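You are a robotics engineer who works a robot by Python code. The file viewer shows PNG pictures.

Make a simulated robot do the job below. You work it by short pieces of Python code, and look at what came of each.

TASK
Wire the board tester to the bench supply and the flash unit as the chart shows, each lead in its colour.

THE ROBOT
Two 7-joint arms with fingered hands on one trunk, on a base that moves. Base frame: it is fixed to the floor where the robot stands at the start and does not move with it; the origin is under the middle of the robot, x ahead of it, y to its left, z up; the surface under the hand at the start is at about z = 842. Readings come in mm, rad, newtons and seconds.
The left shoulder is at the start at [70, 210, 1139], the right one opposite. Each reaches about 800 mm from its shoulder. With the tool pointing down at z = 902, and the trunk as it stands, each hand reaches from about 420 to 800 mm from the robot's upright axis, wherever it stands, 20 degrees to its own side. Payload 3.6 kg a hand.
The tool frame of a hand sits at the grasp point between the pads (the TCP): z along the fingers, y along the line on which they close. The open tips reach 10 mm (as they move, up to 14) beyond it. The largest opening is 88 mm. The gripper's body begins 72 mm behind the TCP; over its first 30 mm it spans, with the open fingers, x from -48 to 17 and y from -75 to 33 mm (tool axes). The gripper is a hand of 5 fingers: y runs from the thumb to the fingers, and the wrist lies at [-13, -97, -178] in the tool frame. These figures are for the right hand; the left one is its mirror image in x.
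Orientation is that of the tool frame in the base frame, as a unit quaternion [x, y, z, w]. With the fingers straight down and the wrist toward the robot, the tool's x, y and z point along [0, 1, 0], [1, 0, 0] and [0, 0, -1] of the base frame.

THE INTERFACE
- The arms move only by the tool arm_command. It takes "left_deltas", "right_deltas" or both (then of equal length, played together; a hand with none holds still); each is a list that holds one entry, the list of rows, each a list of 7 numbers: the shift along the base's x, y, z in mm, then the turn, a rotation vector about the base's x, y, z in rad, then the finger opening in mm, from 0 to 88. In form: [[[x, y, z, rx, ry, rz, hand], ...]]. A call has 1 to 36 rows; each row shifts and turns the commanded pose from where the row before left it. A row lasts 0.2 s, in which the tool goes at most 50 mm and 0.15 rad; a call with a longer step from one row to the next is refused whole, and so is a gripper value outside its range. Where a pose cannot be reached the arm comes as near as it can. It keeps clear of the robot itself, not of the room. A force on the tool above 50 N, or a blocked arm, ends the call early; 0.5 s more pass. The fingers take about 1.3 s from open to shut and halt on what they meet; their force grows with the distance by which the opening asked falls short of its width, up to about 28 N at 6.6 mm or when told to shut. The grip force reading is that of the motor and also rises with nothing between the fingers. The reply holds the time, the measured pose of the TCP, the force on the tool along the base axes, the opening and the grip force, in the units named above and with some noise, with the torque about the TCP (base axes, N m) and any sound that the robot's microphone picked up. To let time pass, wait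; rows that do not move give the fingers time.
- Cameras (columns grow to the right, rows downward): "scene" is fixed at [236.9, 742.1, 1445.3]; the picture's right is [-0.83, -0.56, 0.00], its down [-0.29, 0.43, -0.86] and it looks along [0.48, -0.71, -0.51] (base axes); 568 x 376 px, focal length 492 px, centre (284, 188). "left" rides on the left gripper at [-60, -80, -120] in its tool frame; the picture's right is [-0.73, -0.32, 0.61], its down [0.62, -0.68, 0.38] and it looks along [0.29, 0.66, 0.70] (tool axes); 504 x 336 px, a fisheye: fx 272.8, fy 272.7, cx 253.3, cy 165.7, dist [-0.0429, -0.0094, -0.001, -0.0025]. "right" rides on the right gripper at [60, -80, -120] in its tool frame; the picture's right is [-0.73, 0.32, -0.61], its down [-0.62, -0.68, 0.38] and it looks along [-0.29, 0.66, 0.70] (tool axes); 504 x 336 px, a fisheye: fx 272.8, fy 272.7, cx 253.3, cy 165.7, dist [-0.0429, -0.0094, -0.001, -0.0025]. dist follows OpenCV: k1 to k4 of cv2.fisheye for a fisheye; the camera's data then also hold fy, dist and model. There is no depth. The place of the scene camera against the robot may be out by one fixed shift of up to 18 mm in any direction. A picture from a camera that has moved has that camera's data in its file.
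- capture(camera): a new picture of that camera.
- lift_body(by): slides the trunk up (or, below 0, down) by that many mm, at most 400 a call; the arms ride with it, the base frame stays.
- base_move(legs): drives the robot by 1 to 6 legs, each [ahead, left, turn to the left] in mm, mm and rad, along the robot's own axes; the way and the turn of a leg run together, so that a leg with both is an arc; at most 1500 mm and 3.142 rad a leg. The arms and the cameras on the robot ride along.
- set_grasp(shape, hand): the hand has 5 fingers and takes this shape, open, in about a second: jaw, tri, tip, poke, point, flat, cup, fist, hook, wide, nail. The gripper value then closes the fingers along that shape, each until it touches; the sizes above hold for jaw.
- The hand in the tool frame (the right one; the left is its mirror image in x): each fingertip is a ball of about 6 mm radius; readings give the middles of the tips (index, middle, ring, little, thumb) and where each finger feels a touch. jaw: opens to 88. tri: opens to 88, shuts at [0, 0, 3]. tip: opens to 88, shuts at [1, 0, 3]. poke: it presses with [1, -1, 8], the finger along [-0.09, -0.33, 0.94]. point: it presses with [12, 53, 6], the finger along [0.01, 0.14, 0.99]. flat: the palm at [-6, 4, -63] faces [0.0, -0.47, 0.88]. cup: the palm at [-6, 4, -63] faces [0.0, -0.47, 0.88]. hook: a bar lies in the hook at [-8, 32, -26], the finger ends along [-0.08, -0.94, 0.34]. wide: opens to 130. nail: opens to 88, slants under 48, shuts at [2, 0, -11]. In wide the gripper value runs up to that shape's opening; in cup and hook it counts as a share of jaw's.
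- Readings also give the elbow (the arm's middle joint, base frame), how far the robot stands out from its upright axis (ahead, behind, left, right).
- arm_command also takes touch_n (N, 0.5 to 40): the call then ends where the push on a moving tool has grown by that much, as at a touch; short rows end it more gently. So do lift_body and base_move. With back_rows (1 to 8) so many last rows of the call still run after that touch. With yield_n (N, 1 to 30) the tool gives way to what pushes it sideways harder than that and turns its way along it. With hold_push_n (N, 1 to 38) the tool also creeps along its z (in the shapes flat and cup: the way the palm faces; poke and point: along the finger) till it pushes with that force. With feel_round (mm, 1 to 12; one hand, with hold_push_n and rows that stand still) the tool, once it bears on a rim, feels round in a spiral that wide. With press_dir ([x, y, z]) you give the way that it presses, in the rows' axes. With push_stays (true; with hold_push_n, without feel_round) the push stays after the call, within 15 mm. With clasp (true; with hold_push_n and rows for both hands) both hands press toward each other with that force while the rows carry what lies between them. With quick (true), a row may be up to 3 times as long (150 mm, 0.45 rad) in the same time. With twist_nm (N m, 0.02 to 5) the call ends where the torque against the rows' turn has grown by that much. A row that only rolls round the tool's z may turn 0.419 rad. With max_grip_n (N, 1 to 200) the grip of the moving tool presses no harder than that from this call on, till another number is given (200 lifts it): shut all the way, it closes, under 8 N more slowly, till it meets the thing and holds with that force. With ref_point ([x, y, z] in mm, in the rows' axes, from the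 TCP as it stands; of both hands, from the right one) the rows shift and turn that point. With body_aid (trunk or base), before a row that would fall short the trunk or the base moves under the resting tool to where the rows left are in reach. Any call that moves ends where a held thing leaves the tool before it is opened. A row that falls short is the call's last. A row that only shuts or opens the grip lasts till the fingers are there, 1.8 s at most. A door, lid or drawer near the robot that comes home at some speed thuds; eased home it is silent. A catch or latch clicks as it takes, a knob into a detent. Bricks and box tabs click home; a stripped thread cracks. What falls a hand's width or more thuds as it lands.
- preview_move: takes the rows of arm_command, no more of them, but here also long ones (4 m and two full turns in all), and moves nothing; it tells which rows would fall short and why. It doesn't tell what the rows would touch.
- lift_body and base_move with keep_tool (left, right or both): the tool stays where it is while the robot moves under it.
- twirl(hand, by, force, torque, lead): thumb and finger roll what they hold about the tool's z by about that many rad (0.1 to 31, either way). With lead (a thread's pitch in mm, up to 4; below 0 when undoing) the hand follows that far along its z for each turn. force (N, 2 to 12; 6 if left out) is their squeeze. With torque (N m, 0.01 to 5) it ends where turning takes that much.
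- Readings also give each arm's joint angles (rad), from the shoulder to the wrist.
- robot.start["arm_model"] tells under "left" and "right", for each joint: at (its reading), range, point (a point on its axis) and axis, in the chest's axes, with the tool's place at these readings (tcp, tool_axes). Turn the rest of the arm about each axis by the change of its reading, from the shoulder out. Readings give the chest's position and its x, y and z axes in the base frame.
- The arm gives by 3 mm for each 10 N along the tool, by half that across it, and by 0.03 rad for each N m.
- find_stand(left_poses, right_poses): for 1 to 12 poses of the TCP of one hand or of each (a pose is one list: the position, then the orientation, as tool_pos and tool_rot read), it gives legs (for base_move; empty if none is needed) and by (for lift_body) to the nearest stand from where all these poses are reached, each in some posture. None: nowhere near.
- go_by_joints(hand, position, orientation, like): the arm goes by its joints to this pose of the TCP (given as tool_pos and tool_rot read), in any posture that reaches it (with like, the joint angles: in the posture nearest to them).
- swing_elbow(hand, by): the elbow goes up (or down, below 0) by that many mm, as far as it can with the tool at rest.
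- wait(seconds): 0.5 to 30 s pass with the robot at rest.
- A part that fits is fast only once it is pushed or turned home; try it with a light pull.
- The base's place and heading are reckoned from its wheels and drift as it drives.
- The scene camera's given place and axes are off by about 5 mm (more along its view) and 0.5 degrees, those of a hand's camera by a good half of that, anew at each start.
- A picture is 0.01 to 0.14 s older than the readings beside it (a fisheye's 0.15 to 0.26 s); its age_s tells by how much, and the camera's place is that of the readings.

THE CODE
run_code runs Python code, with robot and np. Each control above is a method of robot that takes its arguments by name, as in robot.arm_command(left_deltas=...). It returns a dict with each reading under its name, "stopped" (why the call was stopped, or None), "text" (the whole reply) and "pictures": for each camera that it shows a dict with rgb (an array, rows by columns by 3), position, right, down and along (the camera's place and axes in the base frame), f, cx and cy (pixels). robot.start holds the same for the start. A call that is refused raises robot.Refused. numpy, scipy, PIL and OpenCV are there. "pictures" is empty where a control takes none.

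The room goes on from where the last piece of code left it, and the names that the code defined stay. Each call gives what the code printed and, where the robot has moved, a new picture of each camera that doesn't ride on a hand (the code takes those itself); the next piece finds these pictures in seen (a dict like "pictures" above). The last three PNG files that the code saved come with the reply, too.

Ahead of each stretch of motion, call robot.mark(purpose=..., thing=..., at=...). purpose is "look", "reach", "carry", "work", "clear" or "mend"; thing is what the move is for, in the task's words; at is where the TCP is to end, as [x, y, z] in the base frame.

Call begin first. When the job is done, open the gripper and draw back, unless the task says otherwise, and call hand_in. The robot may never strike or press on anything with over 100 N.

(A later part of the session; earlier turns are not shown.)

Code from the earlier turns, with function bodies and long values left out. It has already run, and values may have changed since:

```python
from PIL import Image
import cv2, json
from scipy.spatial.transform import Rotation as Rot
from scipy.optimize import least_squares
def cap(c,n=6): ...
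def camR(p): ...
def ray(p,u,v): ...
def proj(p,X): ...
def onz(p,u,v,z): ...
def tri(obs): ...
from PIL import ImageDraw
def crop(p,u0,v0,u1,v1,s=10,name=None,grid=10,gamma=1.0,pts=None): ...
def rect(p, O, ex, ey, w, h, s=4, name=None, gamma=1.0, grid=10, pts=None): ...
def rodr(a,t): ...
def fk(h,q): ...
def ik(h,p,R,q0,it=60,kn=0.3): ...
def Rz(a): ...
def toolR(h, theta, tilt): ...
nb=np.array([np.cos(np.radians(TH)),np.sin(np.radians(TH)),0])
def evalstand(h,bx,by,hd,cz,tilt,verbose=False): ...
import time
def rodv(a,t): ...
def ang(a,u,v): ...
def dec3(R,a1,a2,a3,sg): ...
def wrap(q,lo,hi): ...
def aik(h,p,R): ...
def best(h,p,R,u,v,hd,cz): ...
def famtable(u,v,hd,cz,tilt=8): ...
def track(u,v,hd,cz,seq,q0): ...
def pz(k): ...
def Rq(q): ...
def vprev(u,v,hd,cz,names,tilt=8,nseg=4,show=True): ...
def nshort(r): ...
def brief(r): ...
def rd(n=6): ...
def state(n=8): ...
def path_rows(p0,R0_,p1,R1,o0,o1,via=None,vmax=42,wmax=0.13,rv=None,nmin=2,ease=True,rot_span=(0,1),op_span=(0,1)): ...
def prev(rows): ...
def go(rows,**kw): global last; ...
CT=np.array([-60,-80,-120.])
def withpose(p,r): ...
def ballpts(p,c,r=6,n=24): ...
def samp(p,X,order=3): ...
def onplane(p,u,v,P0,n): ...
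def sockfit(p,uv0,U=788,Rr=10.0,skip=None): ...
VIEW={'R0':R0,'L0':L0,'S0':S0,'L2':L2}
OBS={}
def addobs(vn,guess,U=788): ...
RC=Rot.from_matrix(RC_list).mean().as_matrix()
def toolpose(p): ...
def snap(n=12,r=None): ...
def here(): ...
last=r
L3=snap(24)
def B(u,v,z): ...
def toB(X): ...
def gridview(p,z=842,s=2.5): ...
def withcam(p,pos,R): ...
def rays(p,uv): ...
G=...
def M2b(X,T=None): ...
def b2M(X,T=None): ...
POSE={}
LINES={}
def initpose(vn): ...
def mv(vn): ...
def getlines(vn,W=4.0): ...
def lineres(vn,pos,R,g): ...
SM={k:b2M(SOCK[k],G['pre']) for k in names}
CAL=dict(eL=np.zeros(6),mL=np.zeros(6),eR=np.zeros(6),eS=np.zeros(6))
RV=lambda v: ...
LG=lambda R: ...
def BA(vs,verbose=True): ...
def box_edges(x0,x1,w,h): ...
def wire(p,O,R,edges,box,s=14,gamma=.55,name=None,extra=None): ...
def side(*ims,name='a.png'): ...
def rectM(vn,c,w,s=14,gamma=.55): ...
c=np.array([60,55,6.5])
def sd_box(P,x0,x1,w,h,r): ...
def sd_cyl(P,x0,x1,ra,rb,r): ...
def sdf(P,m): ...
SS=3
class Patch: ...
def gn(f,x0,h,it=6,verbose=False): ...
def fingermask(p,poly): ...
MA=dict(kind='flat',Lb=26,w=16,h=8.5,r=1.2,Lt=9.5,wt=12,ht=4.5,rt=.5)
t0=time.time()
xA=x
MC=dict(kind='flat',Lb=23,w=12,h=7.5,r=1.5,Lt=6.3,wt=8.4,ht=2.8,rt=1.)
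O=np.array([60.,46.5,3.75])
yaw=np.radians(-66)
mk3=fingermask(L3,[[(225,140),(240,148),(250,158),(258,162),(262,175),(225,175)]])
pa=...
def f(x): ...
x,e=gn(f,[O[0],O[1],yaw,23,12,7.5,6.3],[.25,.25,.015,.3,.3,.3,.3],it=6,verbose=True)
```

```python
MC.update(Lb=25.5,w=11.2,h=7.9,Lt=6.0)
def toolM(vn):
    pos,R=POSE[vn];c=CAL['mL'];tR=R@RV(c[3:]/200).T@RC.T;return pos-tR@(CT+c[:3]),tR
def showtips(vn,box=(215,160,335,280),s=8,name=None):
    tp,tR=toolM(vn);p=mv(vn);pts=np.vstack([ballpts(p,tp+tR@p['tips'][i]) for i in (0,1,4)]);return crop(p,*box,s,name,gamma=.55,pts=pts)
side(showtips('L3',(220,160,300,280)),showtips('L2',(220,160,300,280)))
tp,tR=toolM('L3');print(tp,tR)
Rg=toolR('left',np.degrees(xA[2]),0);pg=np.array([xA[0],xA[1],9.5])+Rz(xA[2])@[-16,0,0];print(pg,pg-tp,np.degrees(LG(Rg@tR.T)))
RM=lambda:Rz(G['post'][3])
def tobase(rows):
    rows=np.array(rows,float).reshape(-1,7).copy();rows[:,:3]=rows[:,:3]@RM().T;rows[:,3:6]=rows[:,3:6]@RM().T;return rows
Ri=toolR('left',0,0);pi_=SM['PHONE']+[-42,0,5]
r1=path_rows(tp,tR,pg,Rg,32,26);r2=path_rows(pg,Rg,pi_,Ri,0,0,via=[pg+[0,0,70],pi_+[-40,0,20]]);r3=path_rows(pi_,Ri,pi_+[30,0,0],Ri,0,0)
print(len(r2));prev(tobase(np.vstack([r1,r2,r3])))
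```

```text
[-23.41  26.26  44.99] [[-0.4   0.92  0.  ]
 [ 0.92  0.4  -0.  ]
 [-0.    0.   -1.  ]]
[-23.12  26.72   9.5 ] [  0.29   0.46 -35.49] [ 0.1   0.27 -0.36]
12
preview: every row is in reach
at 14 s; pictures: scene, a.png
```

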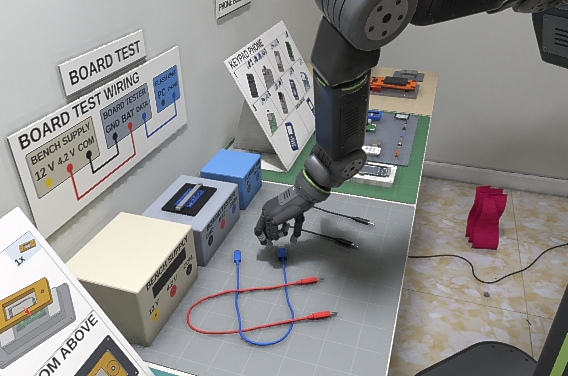

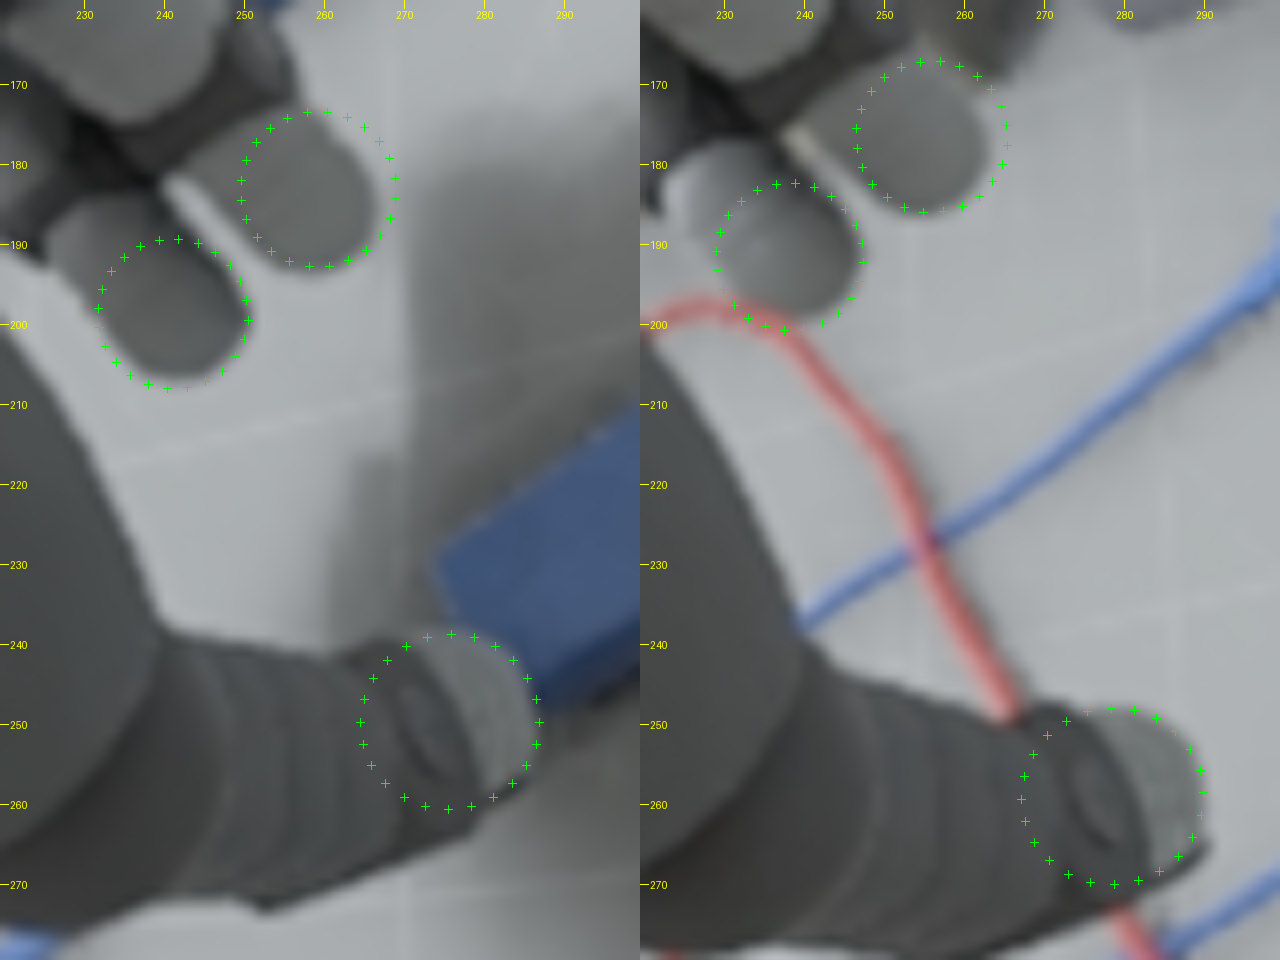

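```python
def locate(vn,p,socks=(),verbose=True):
    VIEW[vn]=p;initpose(vn);e=CAL['eL'];pos,R=POSE[vn];R=R@RV(e[3:]/200).T;pos=pos-R@e[:3];POSE[vn]=(pos,R);pos0,R0_=pos,R
    for W in (3.5,1.5):
        n=getlines(vn,W);ks=[]
        for k in socks:
            pb=withcam(p,M2b(POSE[vn][0]),RM()@POSE[vn][1]);fit=sockfit(pb,proj(mv(vn),SM[k]),U=M2b(SM[k])@nb)
            if fit is not None and fit[2]<.25: OBS[vn,k]=fit[0];ks.append(k)
        def f(x):
            pos=pos0+x[:3];R=RV(x[3:]/200)@R0_;z=lineres(vn,pos,R,G['g'])/.25;r=[np.sign(z)*np.sqrt(np.log1p(z*z))*.6,x[:3]/1.0,x[3:]/200/.0018]
            for k in ks: r.append((proj(withcam(p,pos,R),SM[k])-OBS[vn,k])/.2)
            return np.concatenate(r)
        s=least_squares(f,np.zeros(6));POSE[vn]=(pos0+s.x[:3],RV(s.x[3:]/200)@R0_)
    C=np.linalg.inv(s.jac.T@s.jac);tp,tR=toolM(vn);d=tp-POSE[vn][0];Jt=np.c_[np.eye(3),-np.array([[0,-d[2],d[1]],[d[2],0,-d[0]],[-d[1],d[0],0]])/200]
    if verbose: print(vn,'lines',n,'med %.2f'%(np.median(abs(lineres(vn,*POSE[vn],G['g']))) if n else 0),ks,'corr',s.x,'tool',tp,'sd',np.sqrt(np.diag(Jt@C@Jt.T)),'reading',b2M(p['tp']))
    return tp,tR
def descend(tp,tR,pg,Rg,o0,o1,extra=3.5,touch=2.0):
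    r1=path_rows(tp,tR,pg+[0,0,3.],Rg,o0,o1,via=[np.r_[pg[:2],pg[2]+.6*(tp[2]-pg[2])]],vmax=10,op_span=(0,.6),rot_span=(0,.7))
    r2=np.array([[0,0,-.8,0,0,0,o1]]*int((3+extra)/.8))
    return go(tobase(np.vstack([r1,r2])),touch_n=touch)
robot.mark(purpose='reach',thing='big plug of the blue lead',at=M2b(pg).tolist())
descend(tp,tR,pg,Rg,32,26);print(last['left_fingertips'])
tp,tR=locate('L4',snap(16),['GND','BAT']);crop(VIEW['L4'],200,140,340,280,8,'a.png',gamma=.55)
```

```text
{'time_s': 16.6, 'stopped': "stopped in row 6 (left hand): the force on the tool changed by as much as was asked; the commanded pose now lies on the row's line, as far along as the tool got", 'tool_pos': [651.3, 147.6, 852.1], 'tool_rot': [0.428, 0.904, 0.002, -0.003], 'ft_force': [-1.2, -0.6, 0.7], 'wrist_torque': [0.0, -0.01, 0.01], 'opening': 24.9, 'grip_force': 0.0, 'joint angles': [0.801, 1.553, -2.07, 1.827, 0.04, -0.869, 2.637], 'robot x, y, heading': [194.8, -233.0, -0.503], 'chest position': [196.2, -233.1, 1338.4]}
  > left_touch: [-, -, -, -, [-3.1, -22.5, 10.4]]
  > left joints allow a turn about the tool's z of: [0.873, -1.571]
  > stopped in row 6 (left hand): the force on the tool changed by as much as was asked; the commanded pose now lies on the row's line, as far along as the tool got
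[[-6.4, 19.5, 2.6], [7.4, 18.3, 2.7], [21.6, -5.4, -46.4], [29.8, -7.0, -51.6], [-0.6, -19.8, 2.6]]
L4 lines 105 med 0.05 ['GND', 'BAT'] corr [-1.34 -0.7   0.51 -0.24 -0.12  0.15] tool [-23.25  26.27  12.93] sd [0.07 0.06 0.09] reading [-21.32  26.23  11.89]
at 17 s; pictures: scene, a.png
```

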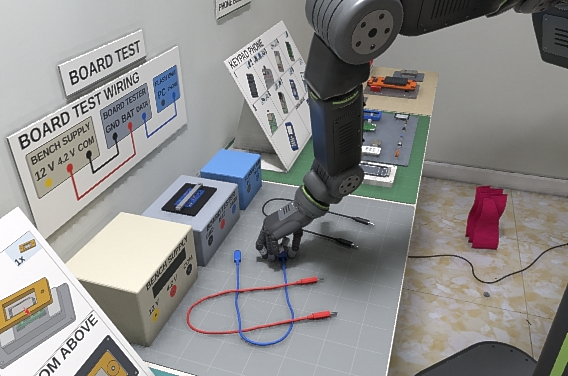

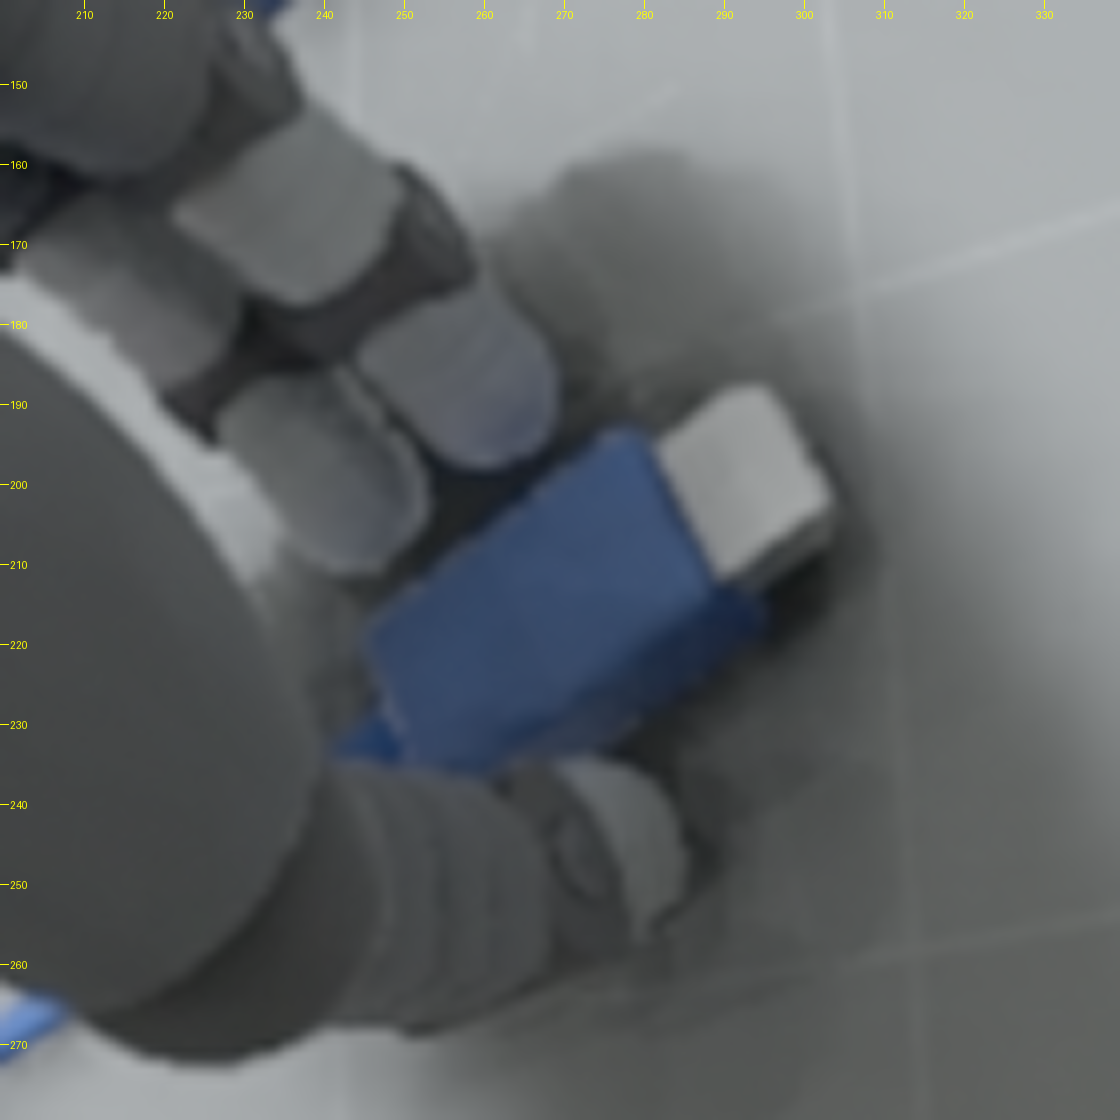

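```python
go([[0,0,0,0,0,0,0]]*2,hold_push_n=3,max_grip_n=16);print(last['left_fingertips'])
tp,tR=locate('L5',snap(16),['GND','BAT']);side(crop(VIEW['L5'],215,160,325,270,8,gamma=.55),showtips('L5',(215,160,325,270)))
```

```text
{'time_s': 18.6, 'stopped': None, 'tool_pos': [651.7, 147.4, 851.9], 'tool_rot': [0.428, 0.904, 0.002, -0.003], 'ft_force': [-0.1, 0.6, 3.0], 'wrist_torque': [0.02, 0.0, 0.03], 'opening': 11.6, 'grip_force': 15.9, 'joint angles': [0.801, 1.55, -2.068, 1.824, 0.04, -0.869, 2.637], 'robot x, y, heading': [194.8, -233.0, -0.503], 'chest position': [195.7, -233.2, 1338.4]}
  > left_mean force: [-0.15, 0.73, 2.72]
  > left_touch: [[-7.0, 9.0, 3.7], [7.4, 9.3, 2.3], -, -, [0.2, -8.3, 3.1]]
  > right_mean force: [0.12, -0.2, -0.36]
  > left joints allow a turn about the tool's z of: [0.873, -1.571]
[[-6.6, 12.4, 3.3], [6.7, 11.4, 3.7], [20.5, -6.1, -52.7], [31.4, -4.7, -58.1], [0.4, -12.7, 1.6]]
L5 lines 106 med 0.05 ['GND', 'BAT'] corr [-1.18 -0.4   0.54 -0.19 -0.15  0.15] tool [-22.67  26.29  12.69] sd [0.07 0.06 0.09] reading [-20.99  25.93  11.69]
at 19 s; pictures: scene, a.png
```

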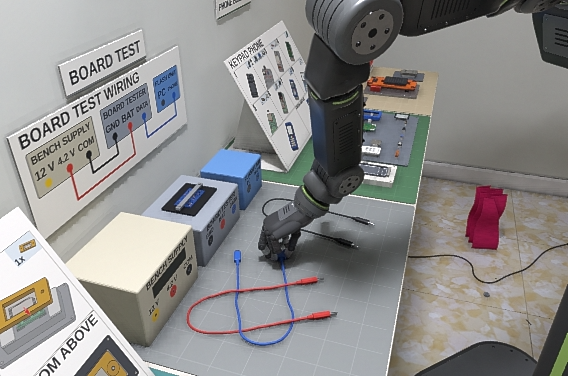

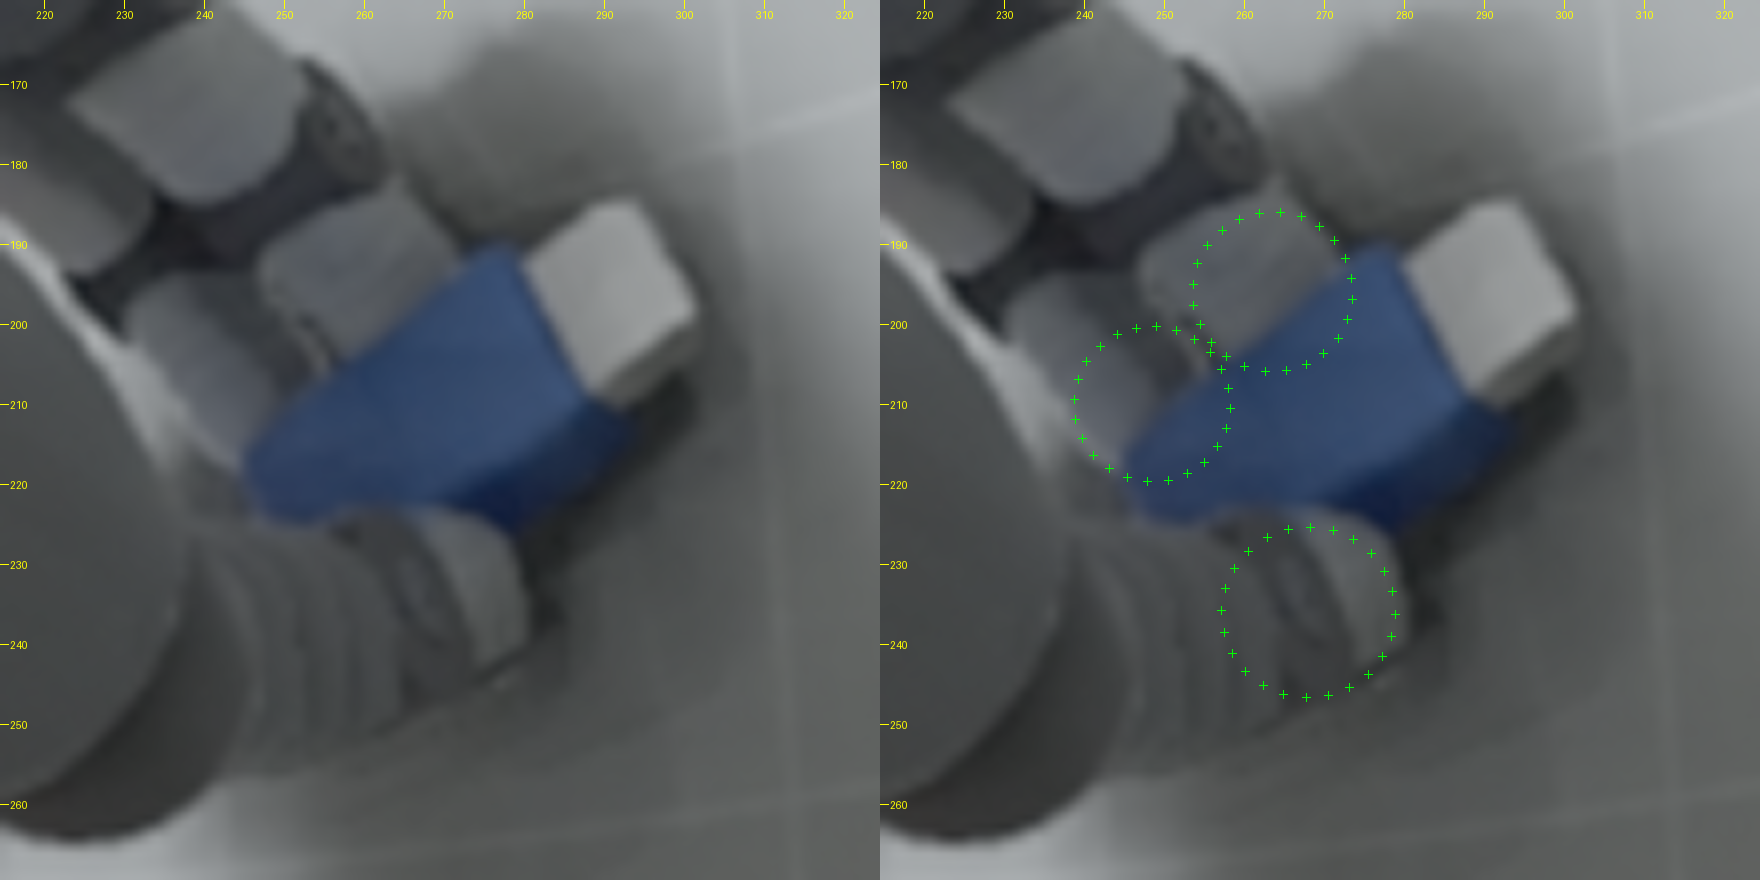

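```python
def YPR(y,p,r): return Rot.from_euler('ZYX',[y,p,r]).as_matrix()
def tipmask(vn,grow=1.0):
    tp,tR=toolM(vn);p=mv(vn);polys=[]
    th=p['tips'][4];hull=np.vstack([ballpts(p,tp+tR@(th+o),r+grow) for o,r in (([0,0,0],6.8),([1,-5,-12],7.5),([3,-10,-25],9))])
    polys.append(cv2.convexHull(hull.astype(np.float32))[:,0]);return fingermask(p,polys)
def farmask(vn,O,R,m):
    # the fingers behind the plug: everything beyond the far top edge, rear of the shoulder
    p=mv(vn);h=m.get('h',0)/2;w=m['w']/2
    if m['kind']=='round':
        d=(p['position']-O)@R;d[0]=0;d/=np.linalg.norm(d);e=np.array([0,d[2],-d[1]]);e*=np.sign(e[1]);c=e*w
    else: e=np.array([0,.8,.6]);c=np.array([0,w,h])
    Q=np.array([c+[1,0,0]+e*.9,c+[-50,0,0]+e*.9,c+[-50,0,0]+e*20,c+[3,0,0]+e*20])
    return fingermask(p,[proj(p,O+Q@R.T)])
def fit_onmat(vn,m,x0,it=5,mask=None,xr=None):
    hz=m.get('h',m['w'])/2;O=np.array([x0[0],x0[1],hz]);R=Rz(x0[2])
    q=Patch(mv(vn),O,R,m,mask=mask,xr=xr,sig=.7)
    x,e=gn(lambda x:q.render(np.array([x[0],x[1],hz]),Rz(x[2]),m),x0,[.25,.25,.015],it=it)
    print('on mat',x[:2],np.degrees(x[2]),'rms %.2f'%e);return np.array([x[0],x[1],hz]),Rz(x[2]),q
def intool(vn,O,R):
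    tp,tR=toolM(vn);return tR.T@(O-tp),tR.T@R
O4,R4,q4=fit_onmat('L4',MA,xA[:3],mask=tipmask('L4'))
Og=O4+R4@[0,1.5,0]
O5,R5,q5=fit_onmat('L5',MA,[Og[0],Og[1],xA[2]],mask=tipmask('L5')|farmask('L5',Og,R4,MA),xr=(-22,9.3))
HO,HR=intool('L5',O5,R5);print(HO,HR)
side(q4.show(),q5.show())
def tool_for(HO,HR,O,R):
    tR=R@HR.T;return O-tR@HO,tR
pi_,Ri=tool_for(HO,HR,SM['PHONE']+[-MA['Lt']-18,0,0],np.eye(3));print(pi_)
r0=np.array([[0,0,6,0,0,0,0],[0,0,10,0,0,0,0]]);p1=tp+[0,0,16]
r2=path_rows(p1,tR,pi_,Ri,0,0,via=[p1+[0,0,50],pi_+[-50,10,15]],vmax=28,wmax=.11)
rows=tobase(np.vstack([r0,r2]));print(len(rows))
if prev(rows):
    robot.mark(purpose='carry',thing='big plug of the blue lead to PHONE',at=M2b(pi_).tolist())
    go(rows);print(last['left_fingertips'])
    tp,tR=locate('L6',snap(16));crop(VIEW['L6'],0,0,504,336,3,'b.png',grid=20,gamma=.7)
```

```text
on mat [-16.49  12.09] -67.44138783815704 rms 3.86
on mat [-13.98  12.72] -66.30412717895285 rms 3.49
[-15.96   2.47   8.13] [[-1. -0.  0.]
 [-0.  1.  0.]
 [-0.  0. -1.]]
[  57.97 -178.56   50.11]
16
preview: every row is in reach
{'time_s': 22.8, 'stopped': None, 'tool_pos': [783.9, -29.4, 888.0], 'tool_rot': [-0.133, 0.991, -0.003, -0.002], 'ft_force': [0.0, 0.4, 0.5], 'wrist_torque': [0.01, -0.04, -0.03], 'opening': 10.9, 'grip_force': 15.2, 'joint angles': [1.281, 0.909, -2.082, 1.258, 1.372, -1.415, 2.831], 'robot x, y, heading': [194.8, -233.0, -0.503], 'chest position': [198.3, -234.5, 1339.5]}
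  > left_touch: [[-7.8, 8.5, 3.1], [7.4, 9.1, 2.3], -, -, [-0.7, -8.0, 1.7]]
  > left joints allow a turn about the tool's z of: [4.189, -0.873]
[[-6.6, 12.4, 3.3], [6.7, 11.4, 3.7], [21.2, -4.0, -55.1], [30.4, -5.5, -58.8], [0.4, -12.7, 1.6]]
L6 lines 125 med 0.09 [] corr [ 2.01  0.36  0.57  0.08 -0.27  0.24] tool [  61.42 -178.87   47.91] sd [0.22 0.2  0.27] reading [  58.88 -179.87   47.79]
at 24 s; pictures: scene, a.png, b.png
```

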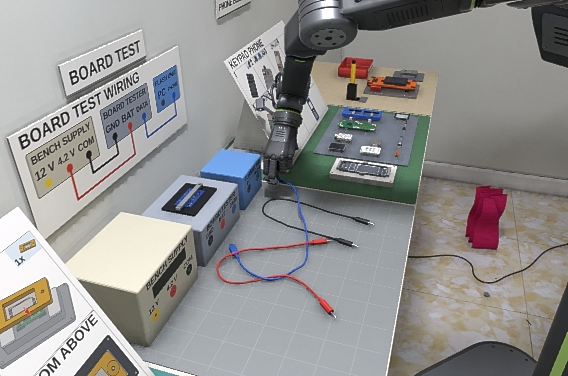

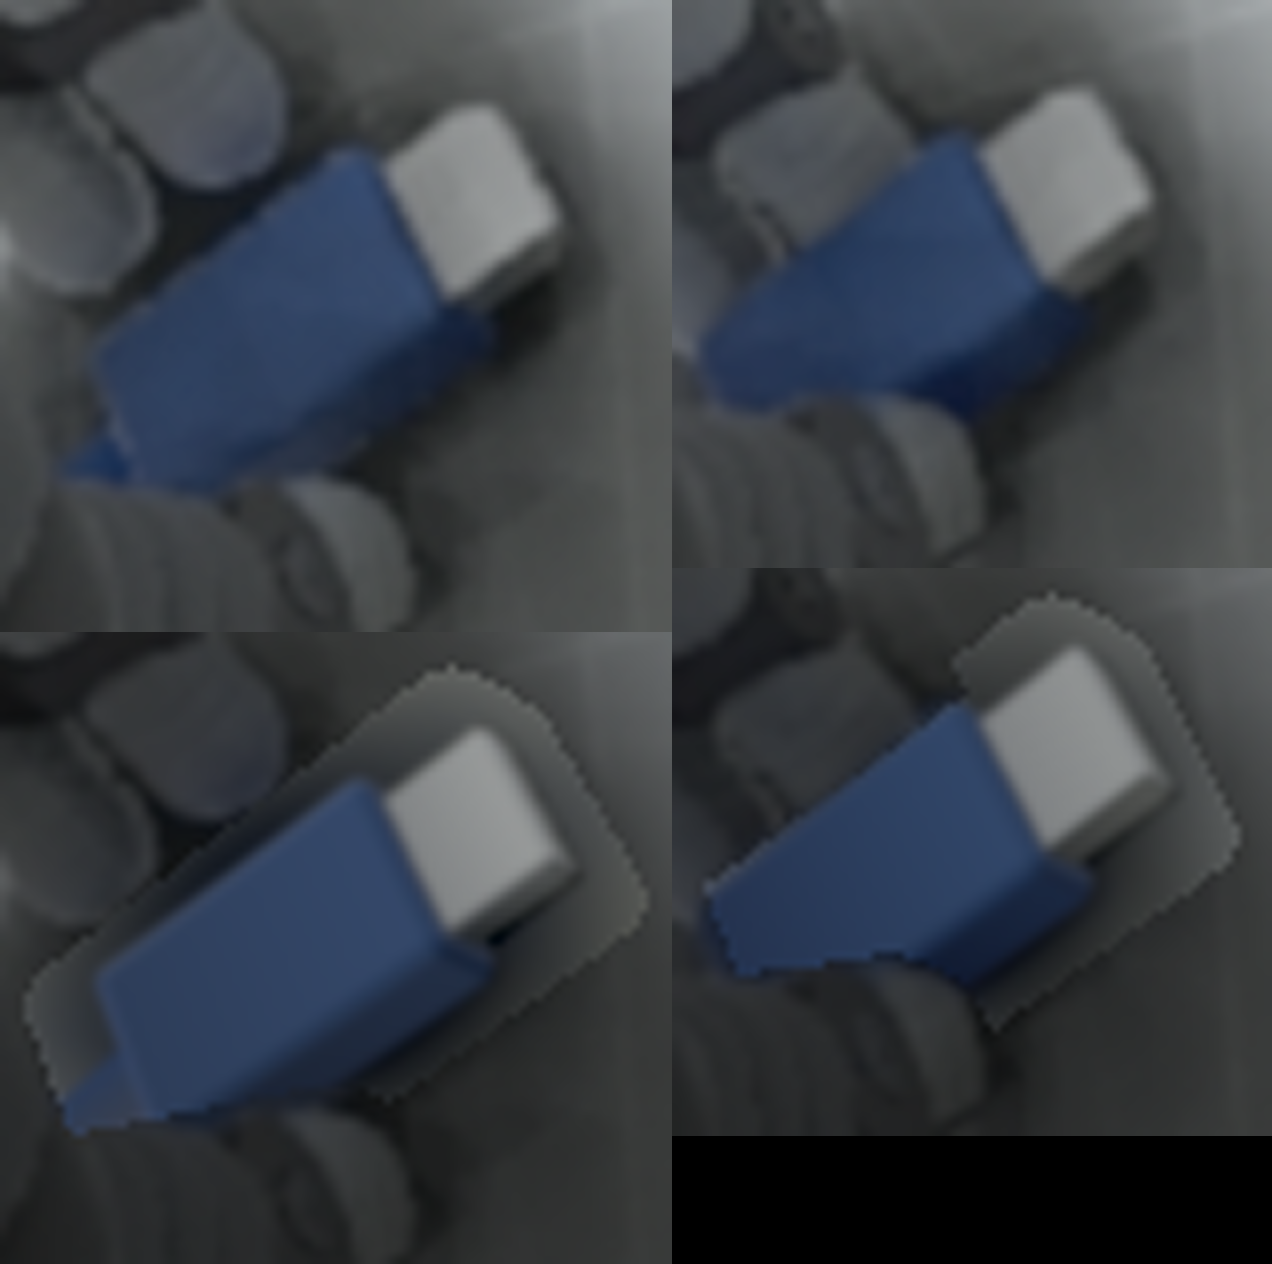

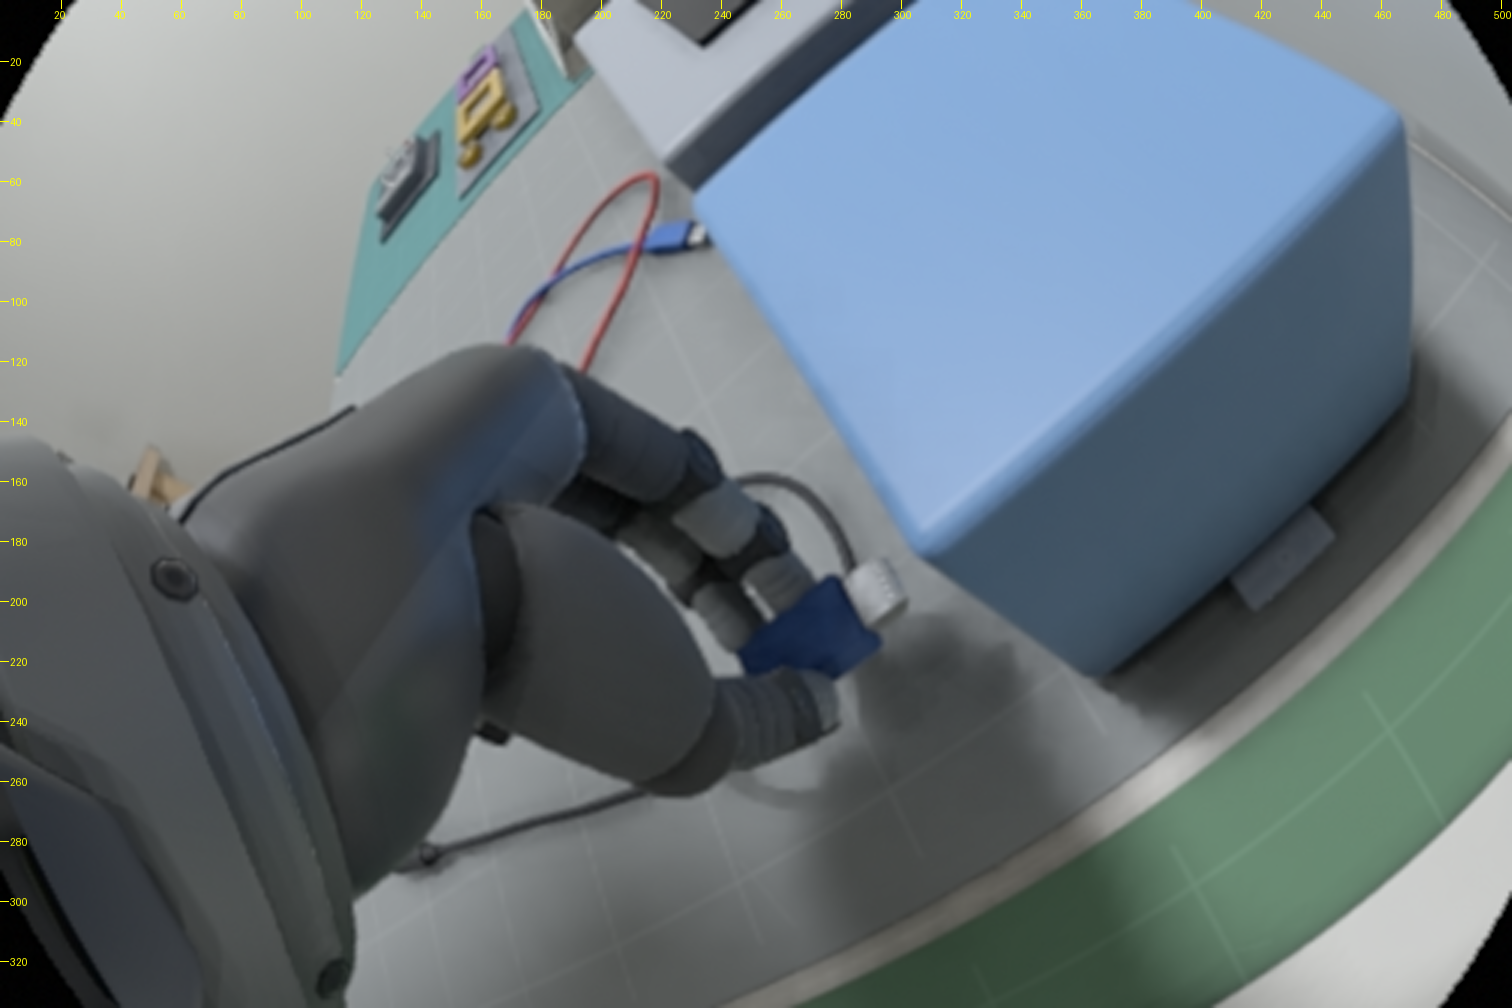

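```python
def fit_hand(vn,m,HO,HR,mask_extra=None,xr=None,it=6,sd=(1.5,.8,1.5,.06,.1,.1),pad=4,free=None):
    tp,tR=toolM(vn);O=tp+tR@HO;R=tR@HR
    mk=tipmask(vn)|farmask(vn,O,R,m)
    if mask_extra is not None: mk|=mask_extra
    q=Patch(mv(vn),O,R,m,mask=mk,xr=xr or (-22,m['Lt']),sig=.7,pad=pad);piv=np.array([-15.,0,0])
    def pose(x):
        Rn=R@YPR(*x[3:]);return O+R@(piv+x[:3])-Rn@piv,Rn
    x,e=gn(lambda x:np.r_[q.render(*pose(x),m,onmat=False),x/np.array(sd)*12],np.zeros(6),[.25,.25,.25,.015,.015,.02],it=it)
    O,R=pose(x);print('in hand d',x[:3],'ypr',np.degrees(x[3:]),'rms %.2f'%e,'| tip',O+R@[m['Lt'],0,0],'ypr',Rot.from_matrix(R).as_euler('ZYX',degrees=True));return O,R,q
O6,R6,q6=fit_hand('L6',MA,HO,HR,mask_extra=fingermask(VIEW['L6'],[[(274,175),(288,175),(287,184),(281,188),(276,188)]]))
O5b,R5b,q5b=fit_hand('L5',MA,HO,HR)
side(crop(VIEW['L5'],235,175,315,245,10,gamma=.5),crop(VIEW['L6'],235,175,315,245,10,gamma=.6),name='a.png');side(q5b.show(),q6.show(gamma=.7),name='b.png')
o=LINES['L6'][0];crop(VIEW['L6'],100,0,504,336,3,'c.png',pts=o[:,2:4]);print(SM['PHONE'])
```

```text
in hand d [-2.3   3.56 -5.63] ypr [0.71 0.78 0.83] rms 9.81 | tip [  84.41 -172.8    33.75] ypr [0.19 0.7  0.46]
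in hand d [-0.06  0.2   1.3 ] ypr [0.37 4.9  0.37] rms 3.68 | tip [-9.97  4.48  3.73] ypr [-65.94   4.9    0.37]
[ 101.19 -176.06   41.92]
at 24 s; pictures: a.png, b.png, c.png
```

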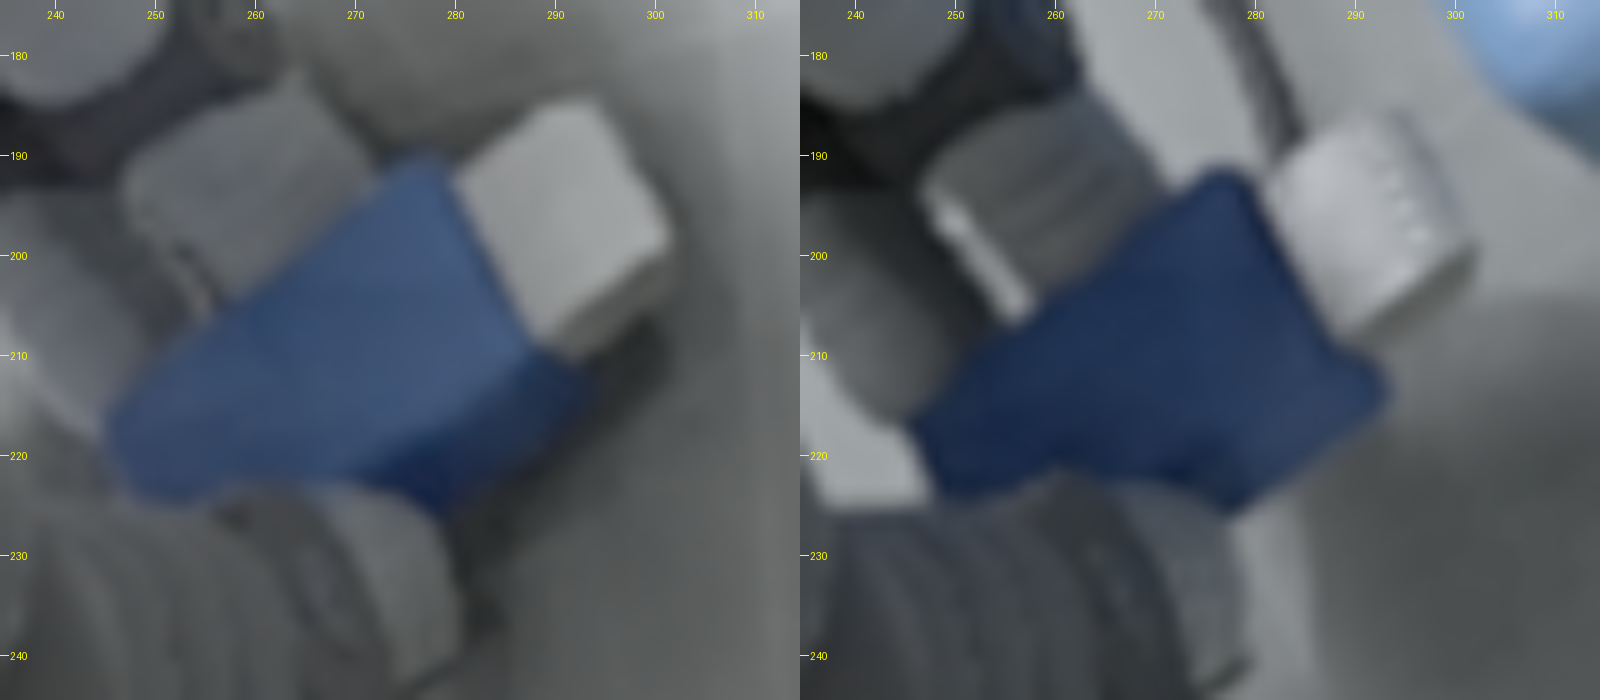

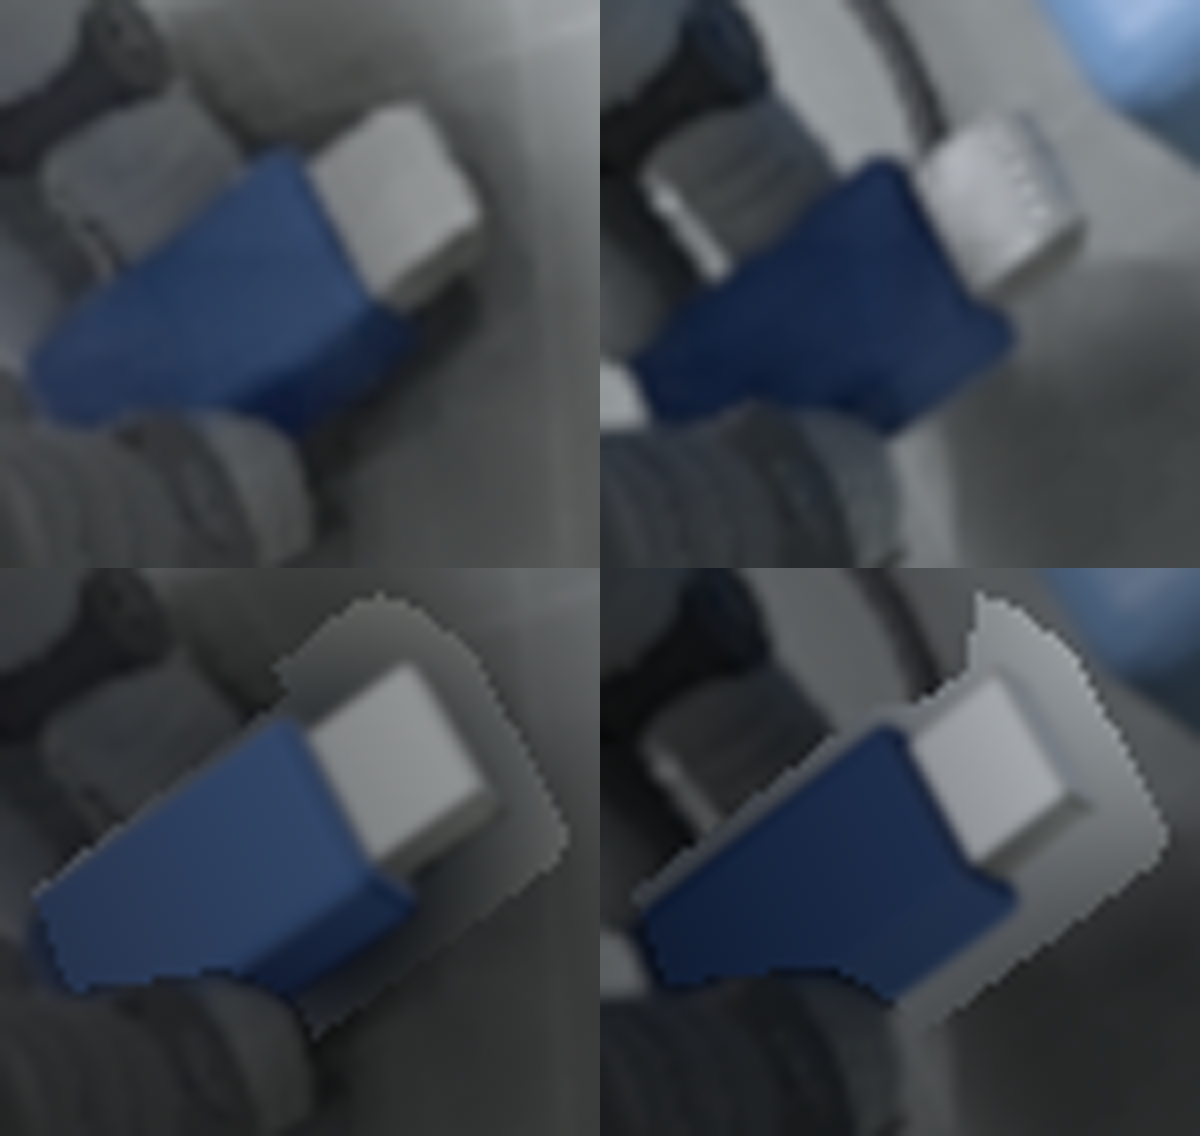

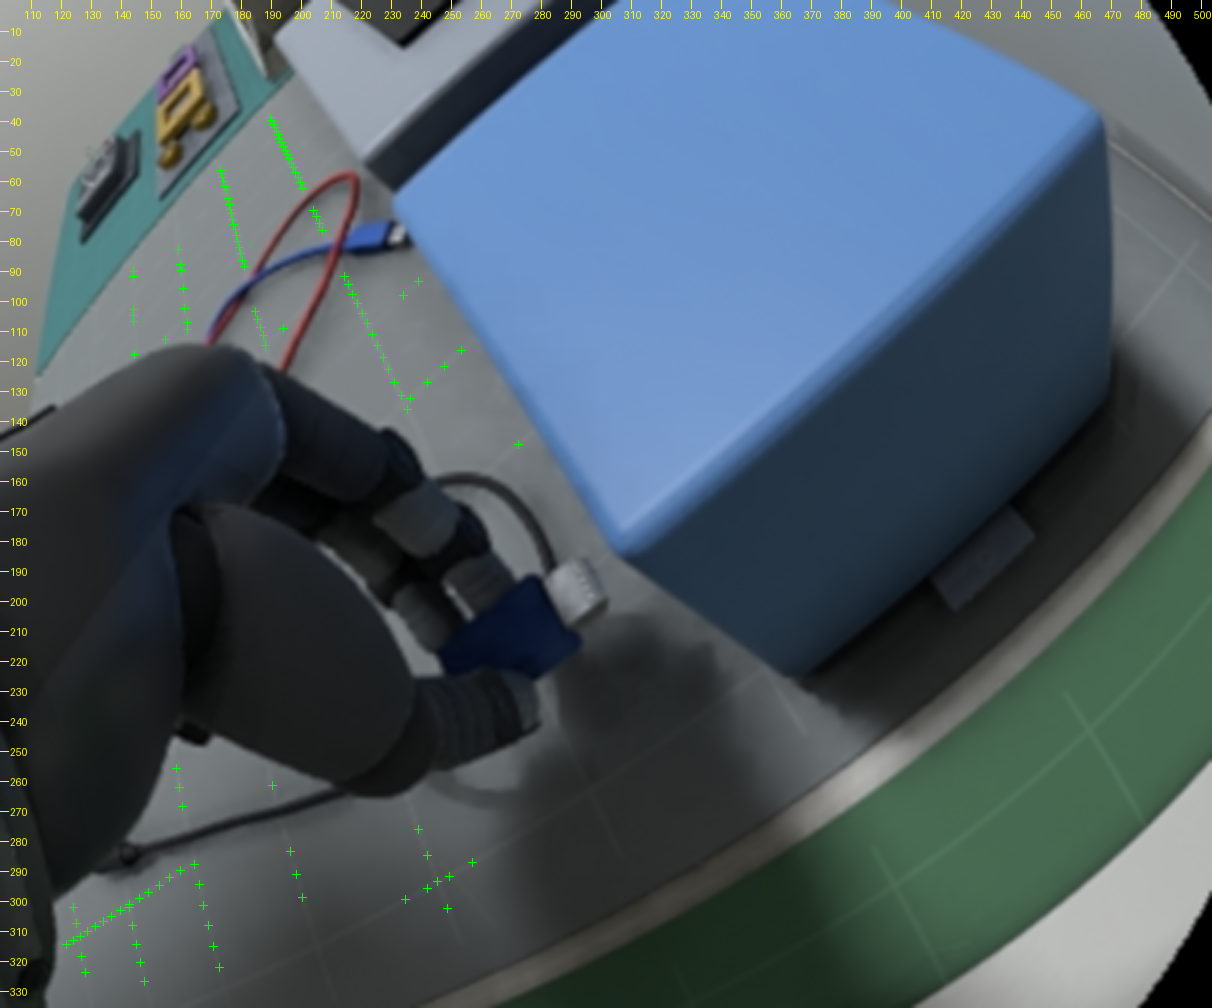

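```python
_old=Patch.render
def lin(a): return (np.clip(a,0,255)/255)**2.2
def render2(s,O,R,m,onmat=True):
    H,W=s.img.shape[:2];a=s.act.ravel();o=(s.p['position']-O)@R;d=s.d[a]@R;D=np.linalg.norm(o)
    t=np.full(len(d),D-50.);dm=np.full(len(d),99.);tm=t.copy();live=np.arange(len(d))
    for i in range(60):
        f=sdf(o+d[live]*t[live,None],m).min(1);bt=f<dm[live];dm[live[bt]]=f[bt];tm[live[bt]]=t[live[bt]]
        t[live]+=np.maximum(f,.12 if i>6 else 0);live=live[(f>.01)&(t[live]<D+50)]
        if not len(live):break
    px=D/s.p['f']/SS;cov=np.clip(1-dm/px,0,1);cov[dm<.012]=1;h=cov>0;Pp=o+d[h]*tm[h,None];part=sdf(Pp,m).argmin(1)
    n=np.stack([sdf(Pp+e*.1,m).min(1)-sdf(Pp-e*.1,m).min(1) for e in np.eye(3)],1);n/=np.linalg.norm(n,axis=1)[:,None]+1e-9
    chans=[]
    def full(v,sel=None):
        z=np.zeros(len(d));z[h if sel is None else sel]=v;F=np.zeros(a.shape,np.float32);F[a]=z
        return cv2.resize(cv2.GaussianBlur(F.reshape(H*SS,W*SS),(0,0),s.sig*SS),(W,H),interpolation=cv2.INTER_AREA)
    for k in range(3):
        c=cov[h]*(part==k)
        for b in ([1,n[:,0],n[:,1],n[:,2],n[:,1]**2,n[:,0]**2,n[:,1]*n[:,2],Pp[:,0]/20] if k<2 else [1,n[:,1],n[:,2]]): chans.append(full(c*b))
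    cv=full(cov[h]);chans+=[(1-cv)*q for q in s.poly]
    if onmat:
        dw=s.d[a];Xm=s.p['position']+dw*(-s.p['position'][2]/dw[:,2])[:,None];f=np.maximum(sdf((Xm-O)@R,m).min(1),0);al=np.ones(len(d),bool)
        chans+=[full((1-cov)*np.exp(-f/2.),al),full((1-cov)*np.exp(-f/6.),al)]
    A=np.stack([c[s.mk] for c in chans],1).astype(float);y=lin(s.img[s.mk]);w=255/2.2*(y.mean(1)+.01)**(1/2.2-1);w=w[:,None]
    Aw=A*w;co=np.linalg.solve(Aw.T@Aw+1e2*np.eye(A.shape[1]),Aw.T@(y*w))
    s.fit=s.img.copy()*.5;s.fit[s.mk]=255*np.clip(A@co,0,1)**(1/2.2);return ((A@co-y)*w).ravel()
Patch.render=render2
def fit_hand(vn,m,HO,HR,mask_extra=None,xr=None,it=6,sd=(.7,.3,.5,.04,.06,.05),pad=4,wp=40):
    tp,tR=toolM(vn);O=tp+tR@HO;R=tR@HR
    mk=tipmask(vn)|farmask(vn,O,R,m)
    if mask_extra is not None: mk|=mask_extra
    q=Patch(mv(vn),O,R,m,mask=mk,xr=xr or (-22,m['Lt']),sig=.7,pad=pad);piv=np.array([-15.,0,0])
    def pose(x):
        Rn=R@YPR(*x[3:]);return O+R@(piv+x[:3])-Rn@piv,Rn
    def f(x): return q.render(*pose(x),m,onmat=False)
    x=np.zeros(6);h=np.array([.25,.25,.25,.015,.015,.02]);Pm=np.diag((h/np.array(sd)*wp)**2);r=f(x)
    for k in range(it):
        J=np.stack([(f(x+h*e)-f(x-h*e))/2 for e in np.eye(6)],1);w=1/(1+(r/(3.5*np.median(abs(r))+1e-6))**2)
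        dx=-np.linalg.solve(J.T@(J*w[:,None])+Pm,J.T@(r*w)+Pm@(x/h));dx=np.clip(dx,-5,5);x=x+dx*h;r=f(x)
        if abs(dx).max()<.06: break
    O,R=pose(x);print('in hand d',x[:3],'ypr',np.degrees(x[3:]),'rms %.2f'%np.sqrt((r**2).mean()),'| tip',O+R@[m['Lt'],0,0],'ypr',Rot.from_matrix(R).as_euler('ZYX',degrees=True));return O,R,q
tp,tR=locate('L6',snap(24))
O5,R5,q5=fit_onmat('L5',MA,[O5[0],O5[1],xA[2]],mask=tipmask('L5')|farmask('L5',O5,R5,MA),xr=(-22,9.3));HO,HR=intool('L5',O5,R5);print(HO)
O5b,R5b,q5b=fit_hand('L5',MA,HO,HR)
O6,R6,q6=fit_hand('L6',MA,HO,HR,mask_extra=fingermask(VIEW['L6'],[[(274,175),(288,175),(287,184),(281,188),(276,188)]]))
print('unchanged tip',tp+tR@(HO+HR@[MA['Lt'],0,0]),Rot.from_matrix(tR@HR).as_euler('ZYX',degrees=True),SM['PHONE'])
side(q5b.show(),q6.show(gamma=.7),name='b.png')
def faceview(vn,k,s=20,w=26,gamma=.6): return rect(mv(vn),SM[k]+[0,w/2,w/2],[0,-1,0],[0,0,-1],w,w,s,gamma=gamma,grid=2,pts=[SM[k]])
side(faceview('L2','PHONE'),faceview('R0','PHONE'),faceview('L3','DATA'),name='a.png')
```

```text
L6 lines 120 med 0.09 [] corr [ 2.1   0.21  0.51  0.11 -0.18  0.23] tool [  61.46 -178.92   47.89] sd [0.22 0.21 0.28] reading [  58.88 -179.87   47.79]
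on mat [-13.64  12.56] -66.85577153090732 rms 3.65
[-16.24   2.71   8.13]
in hand d [-0.04  0.02  0.07] ypr [ 0.38  0.83 -0.8 ] rms 3.64 | tip [-9.84  4.12  4.22] ypr [-66.48   0.83  -0.8 ]
in hand d [-0.18 -0.13 -0.32] ypr [ 0.91  0.06 -0.78] rms 8.97 | tip [  86.82 -176.29   39.36] ypr [-0.16 -0.01 -1.13]
unchanged tip [  87.   -176.55   39.71] [-1.07 -0.07 -0.36] [ 101.19 -176.06   41.92]
at 24 s; pictures: b.png, a.png
```

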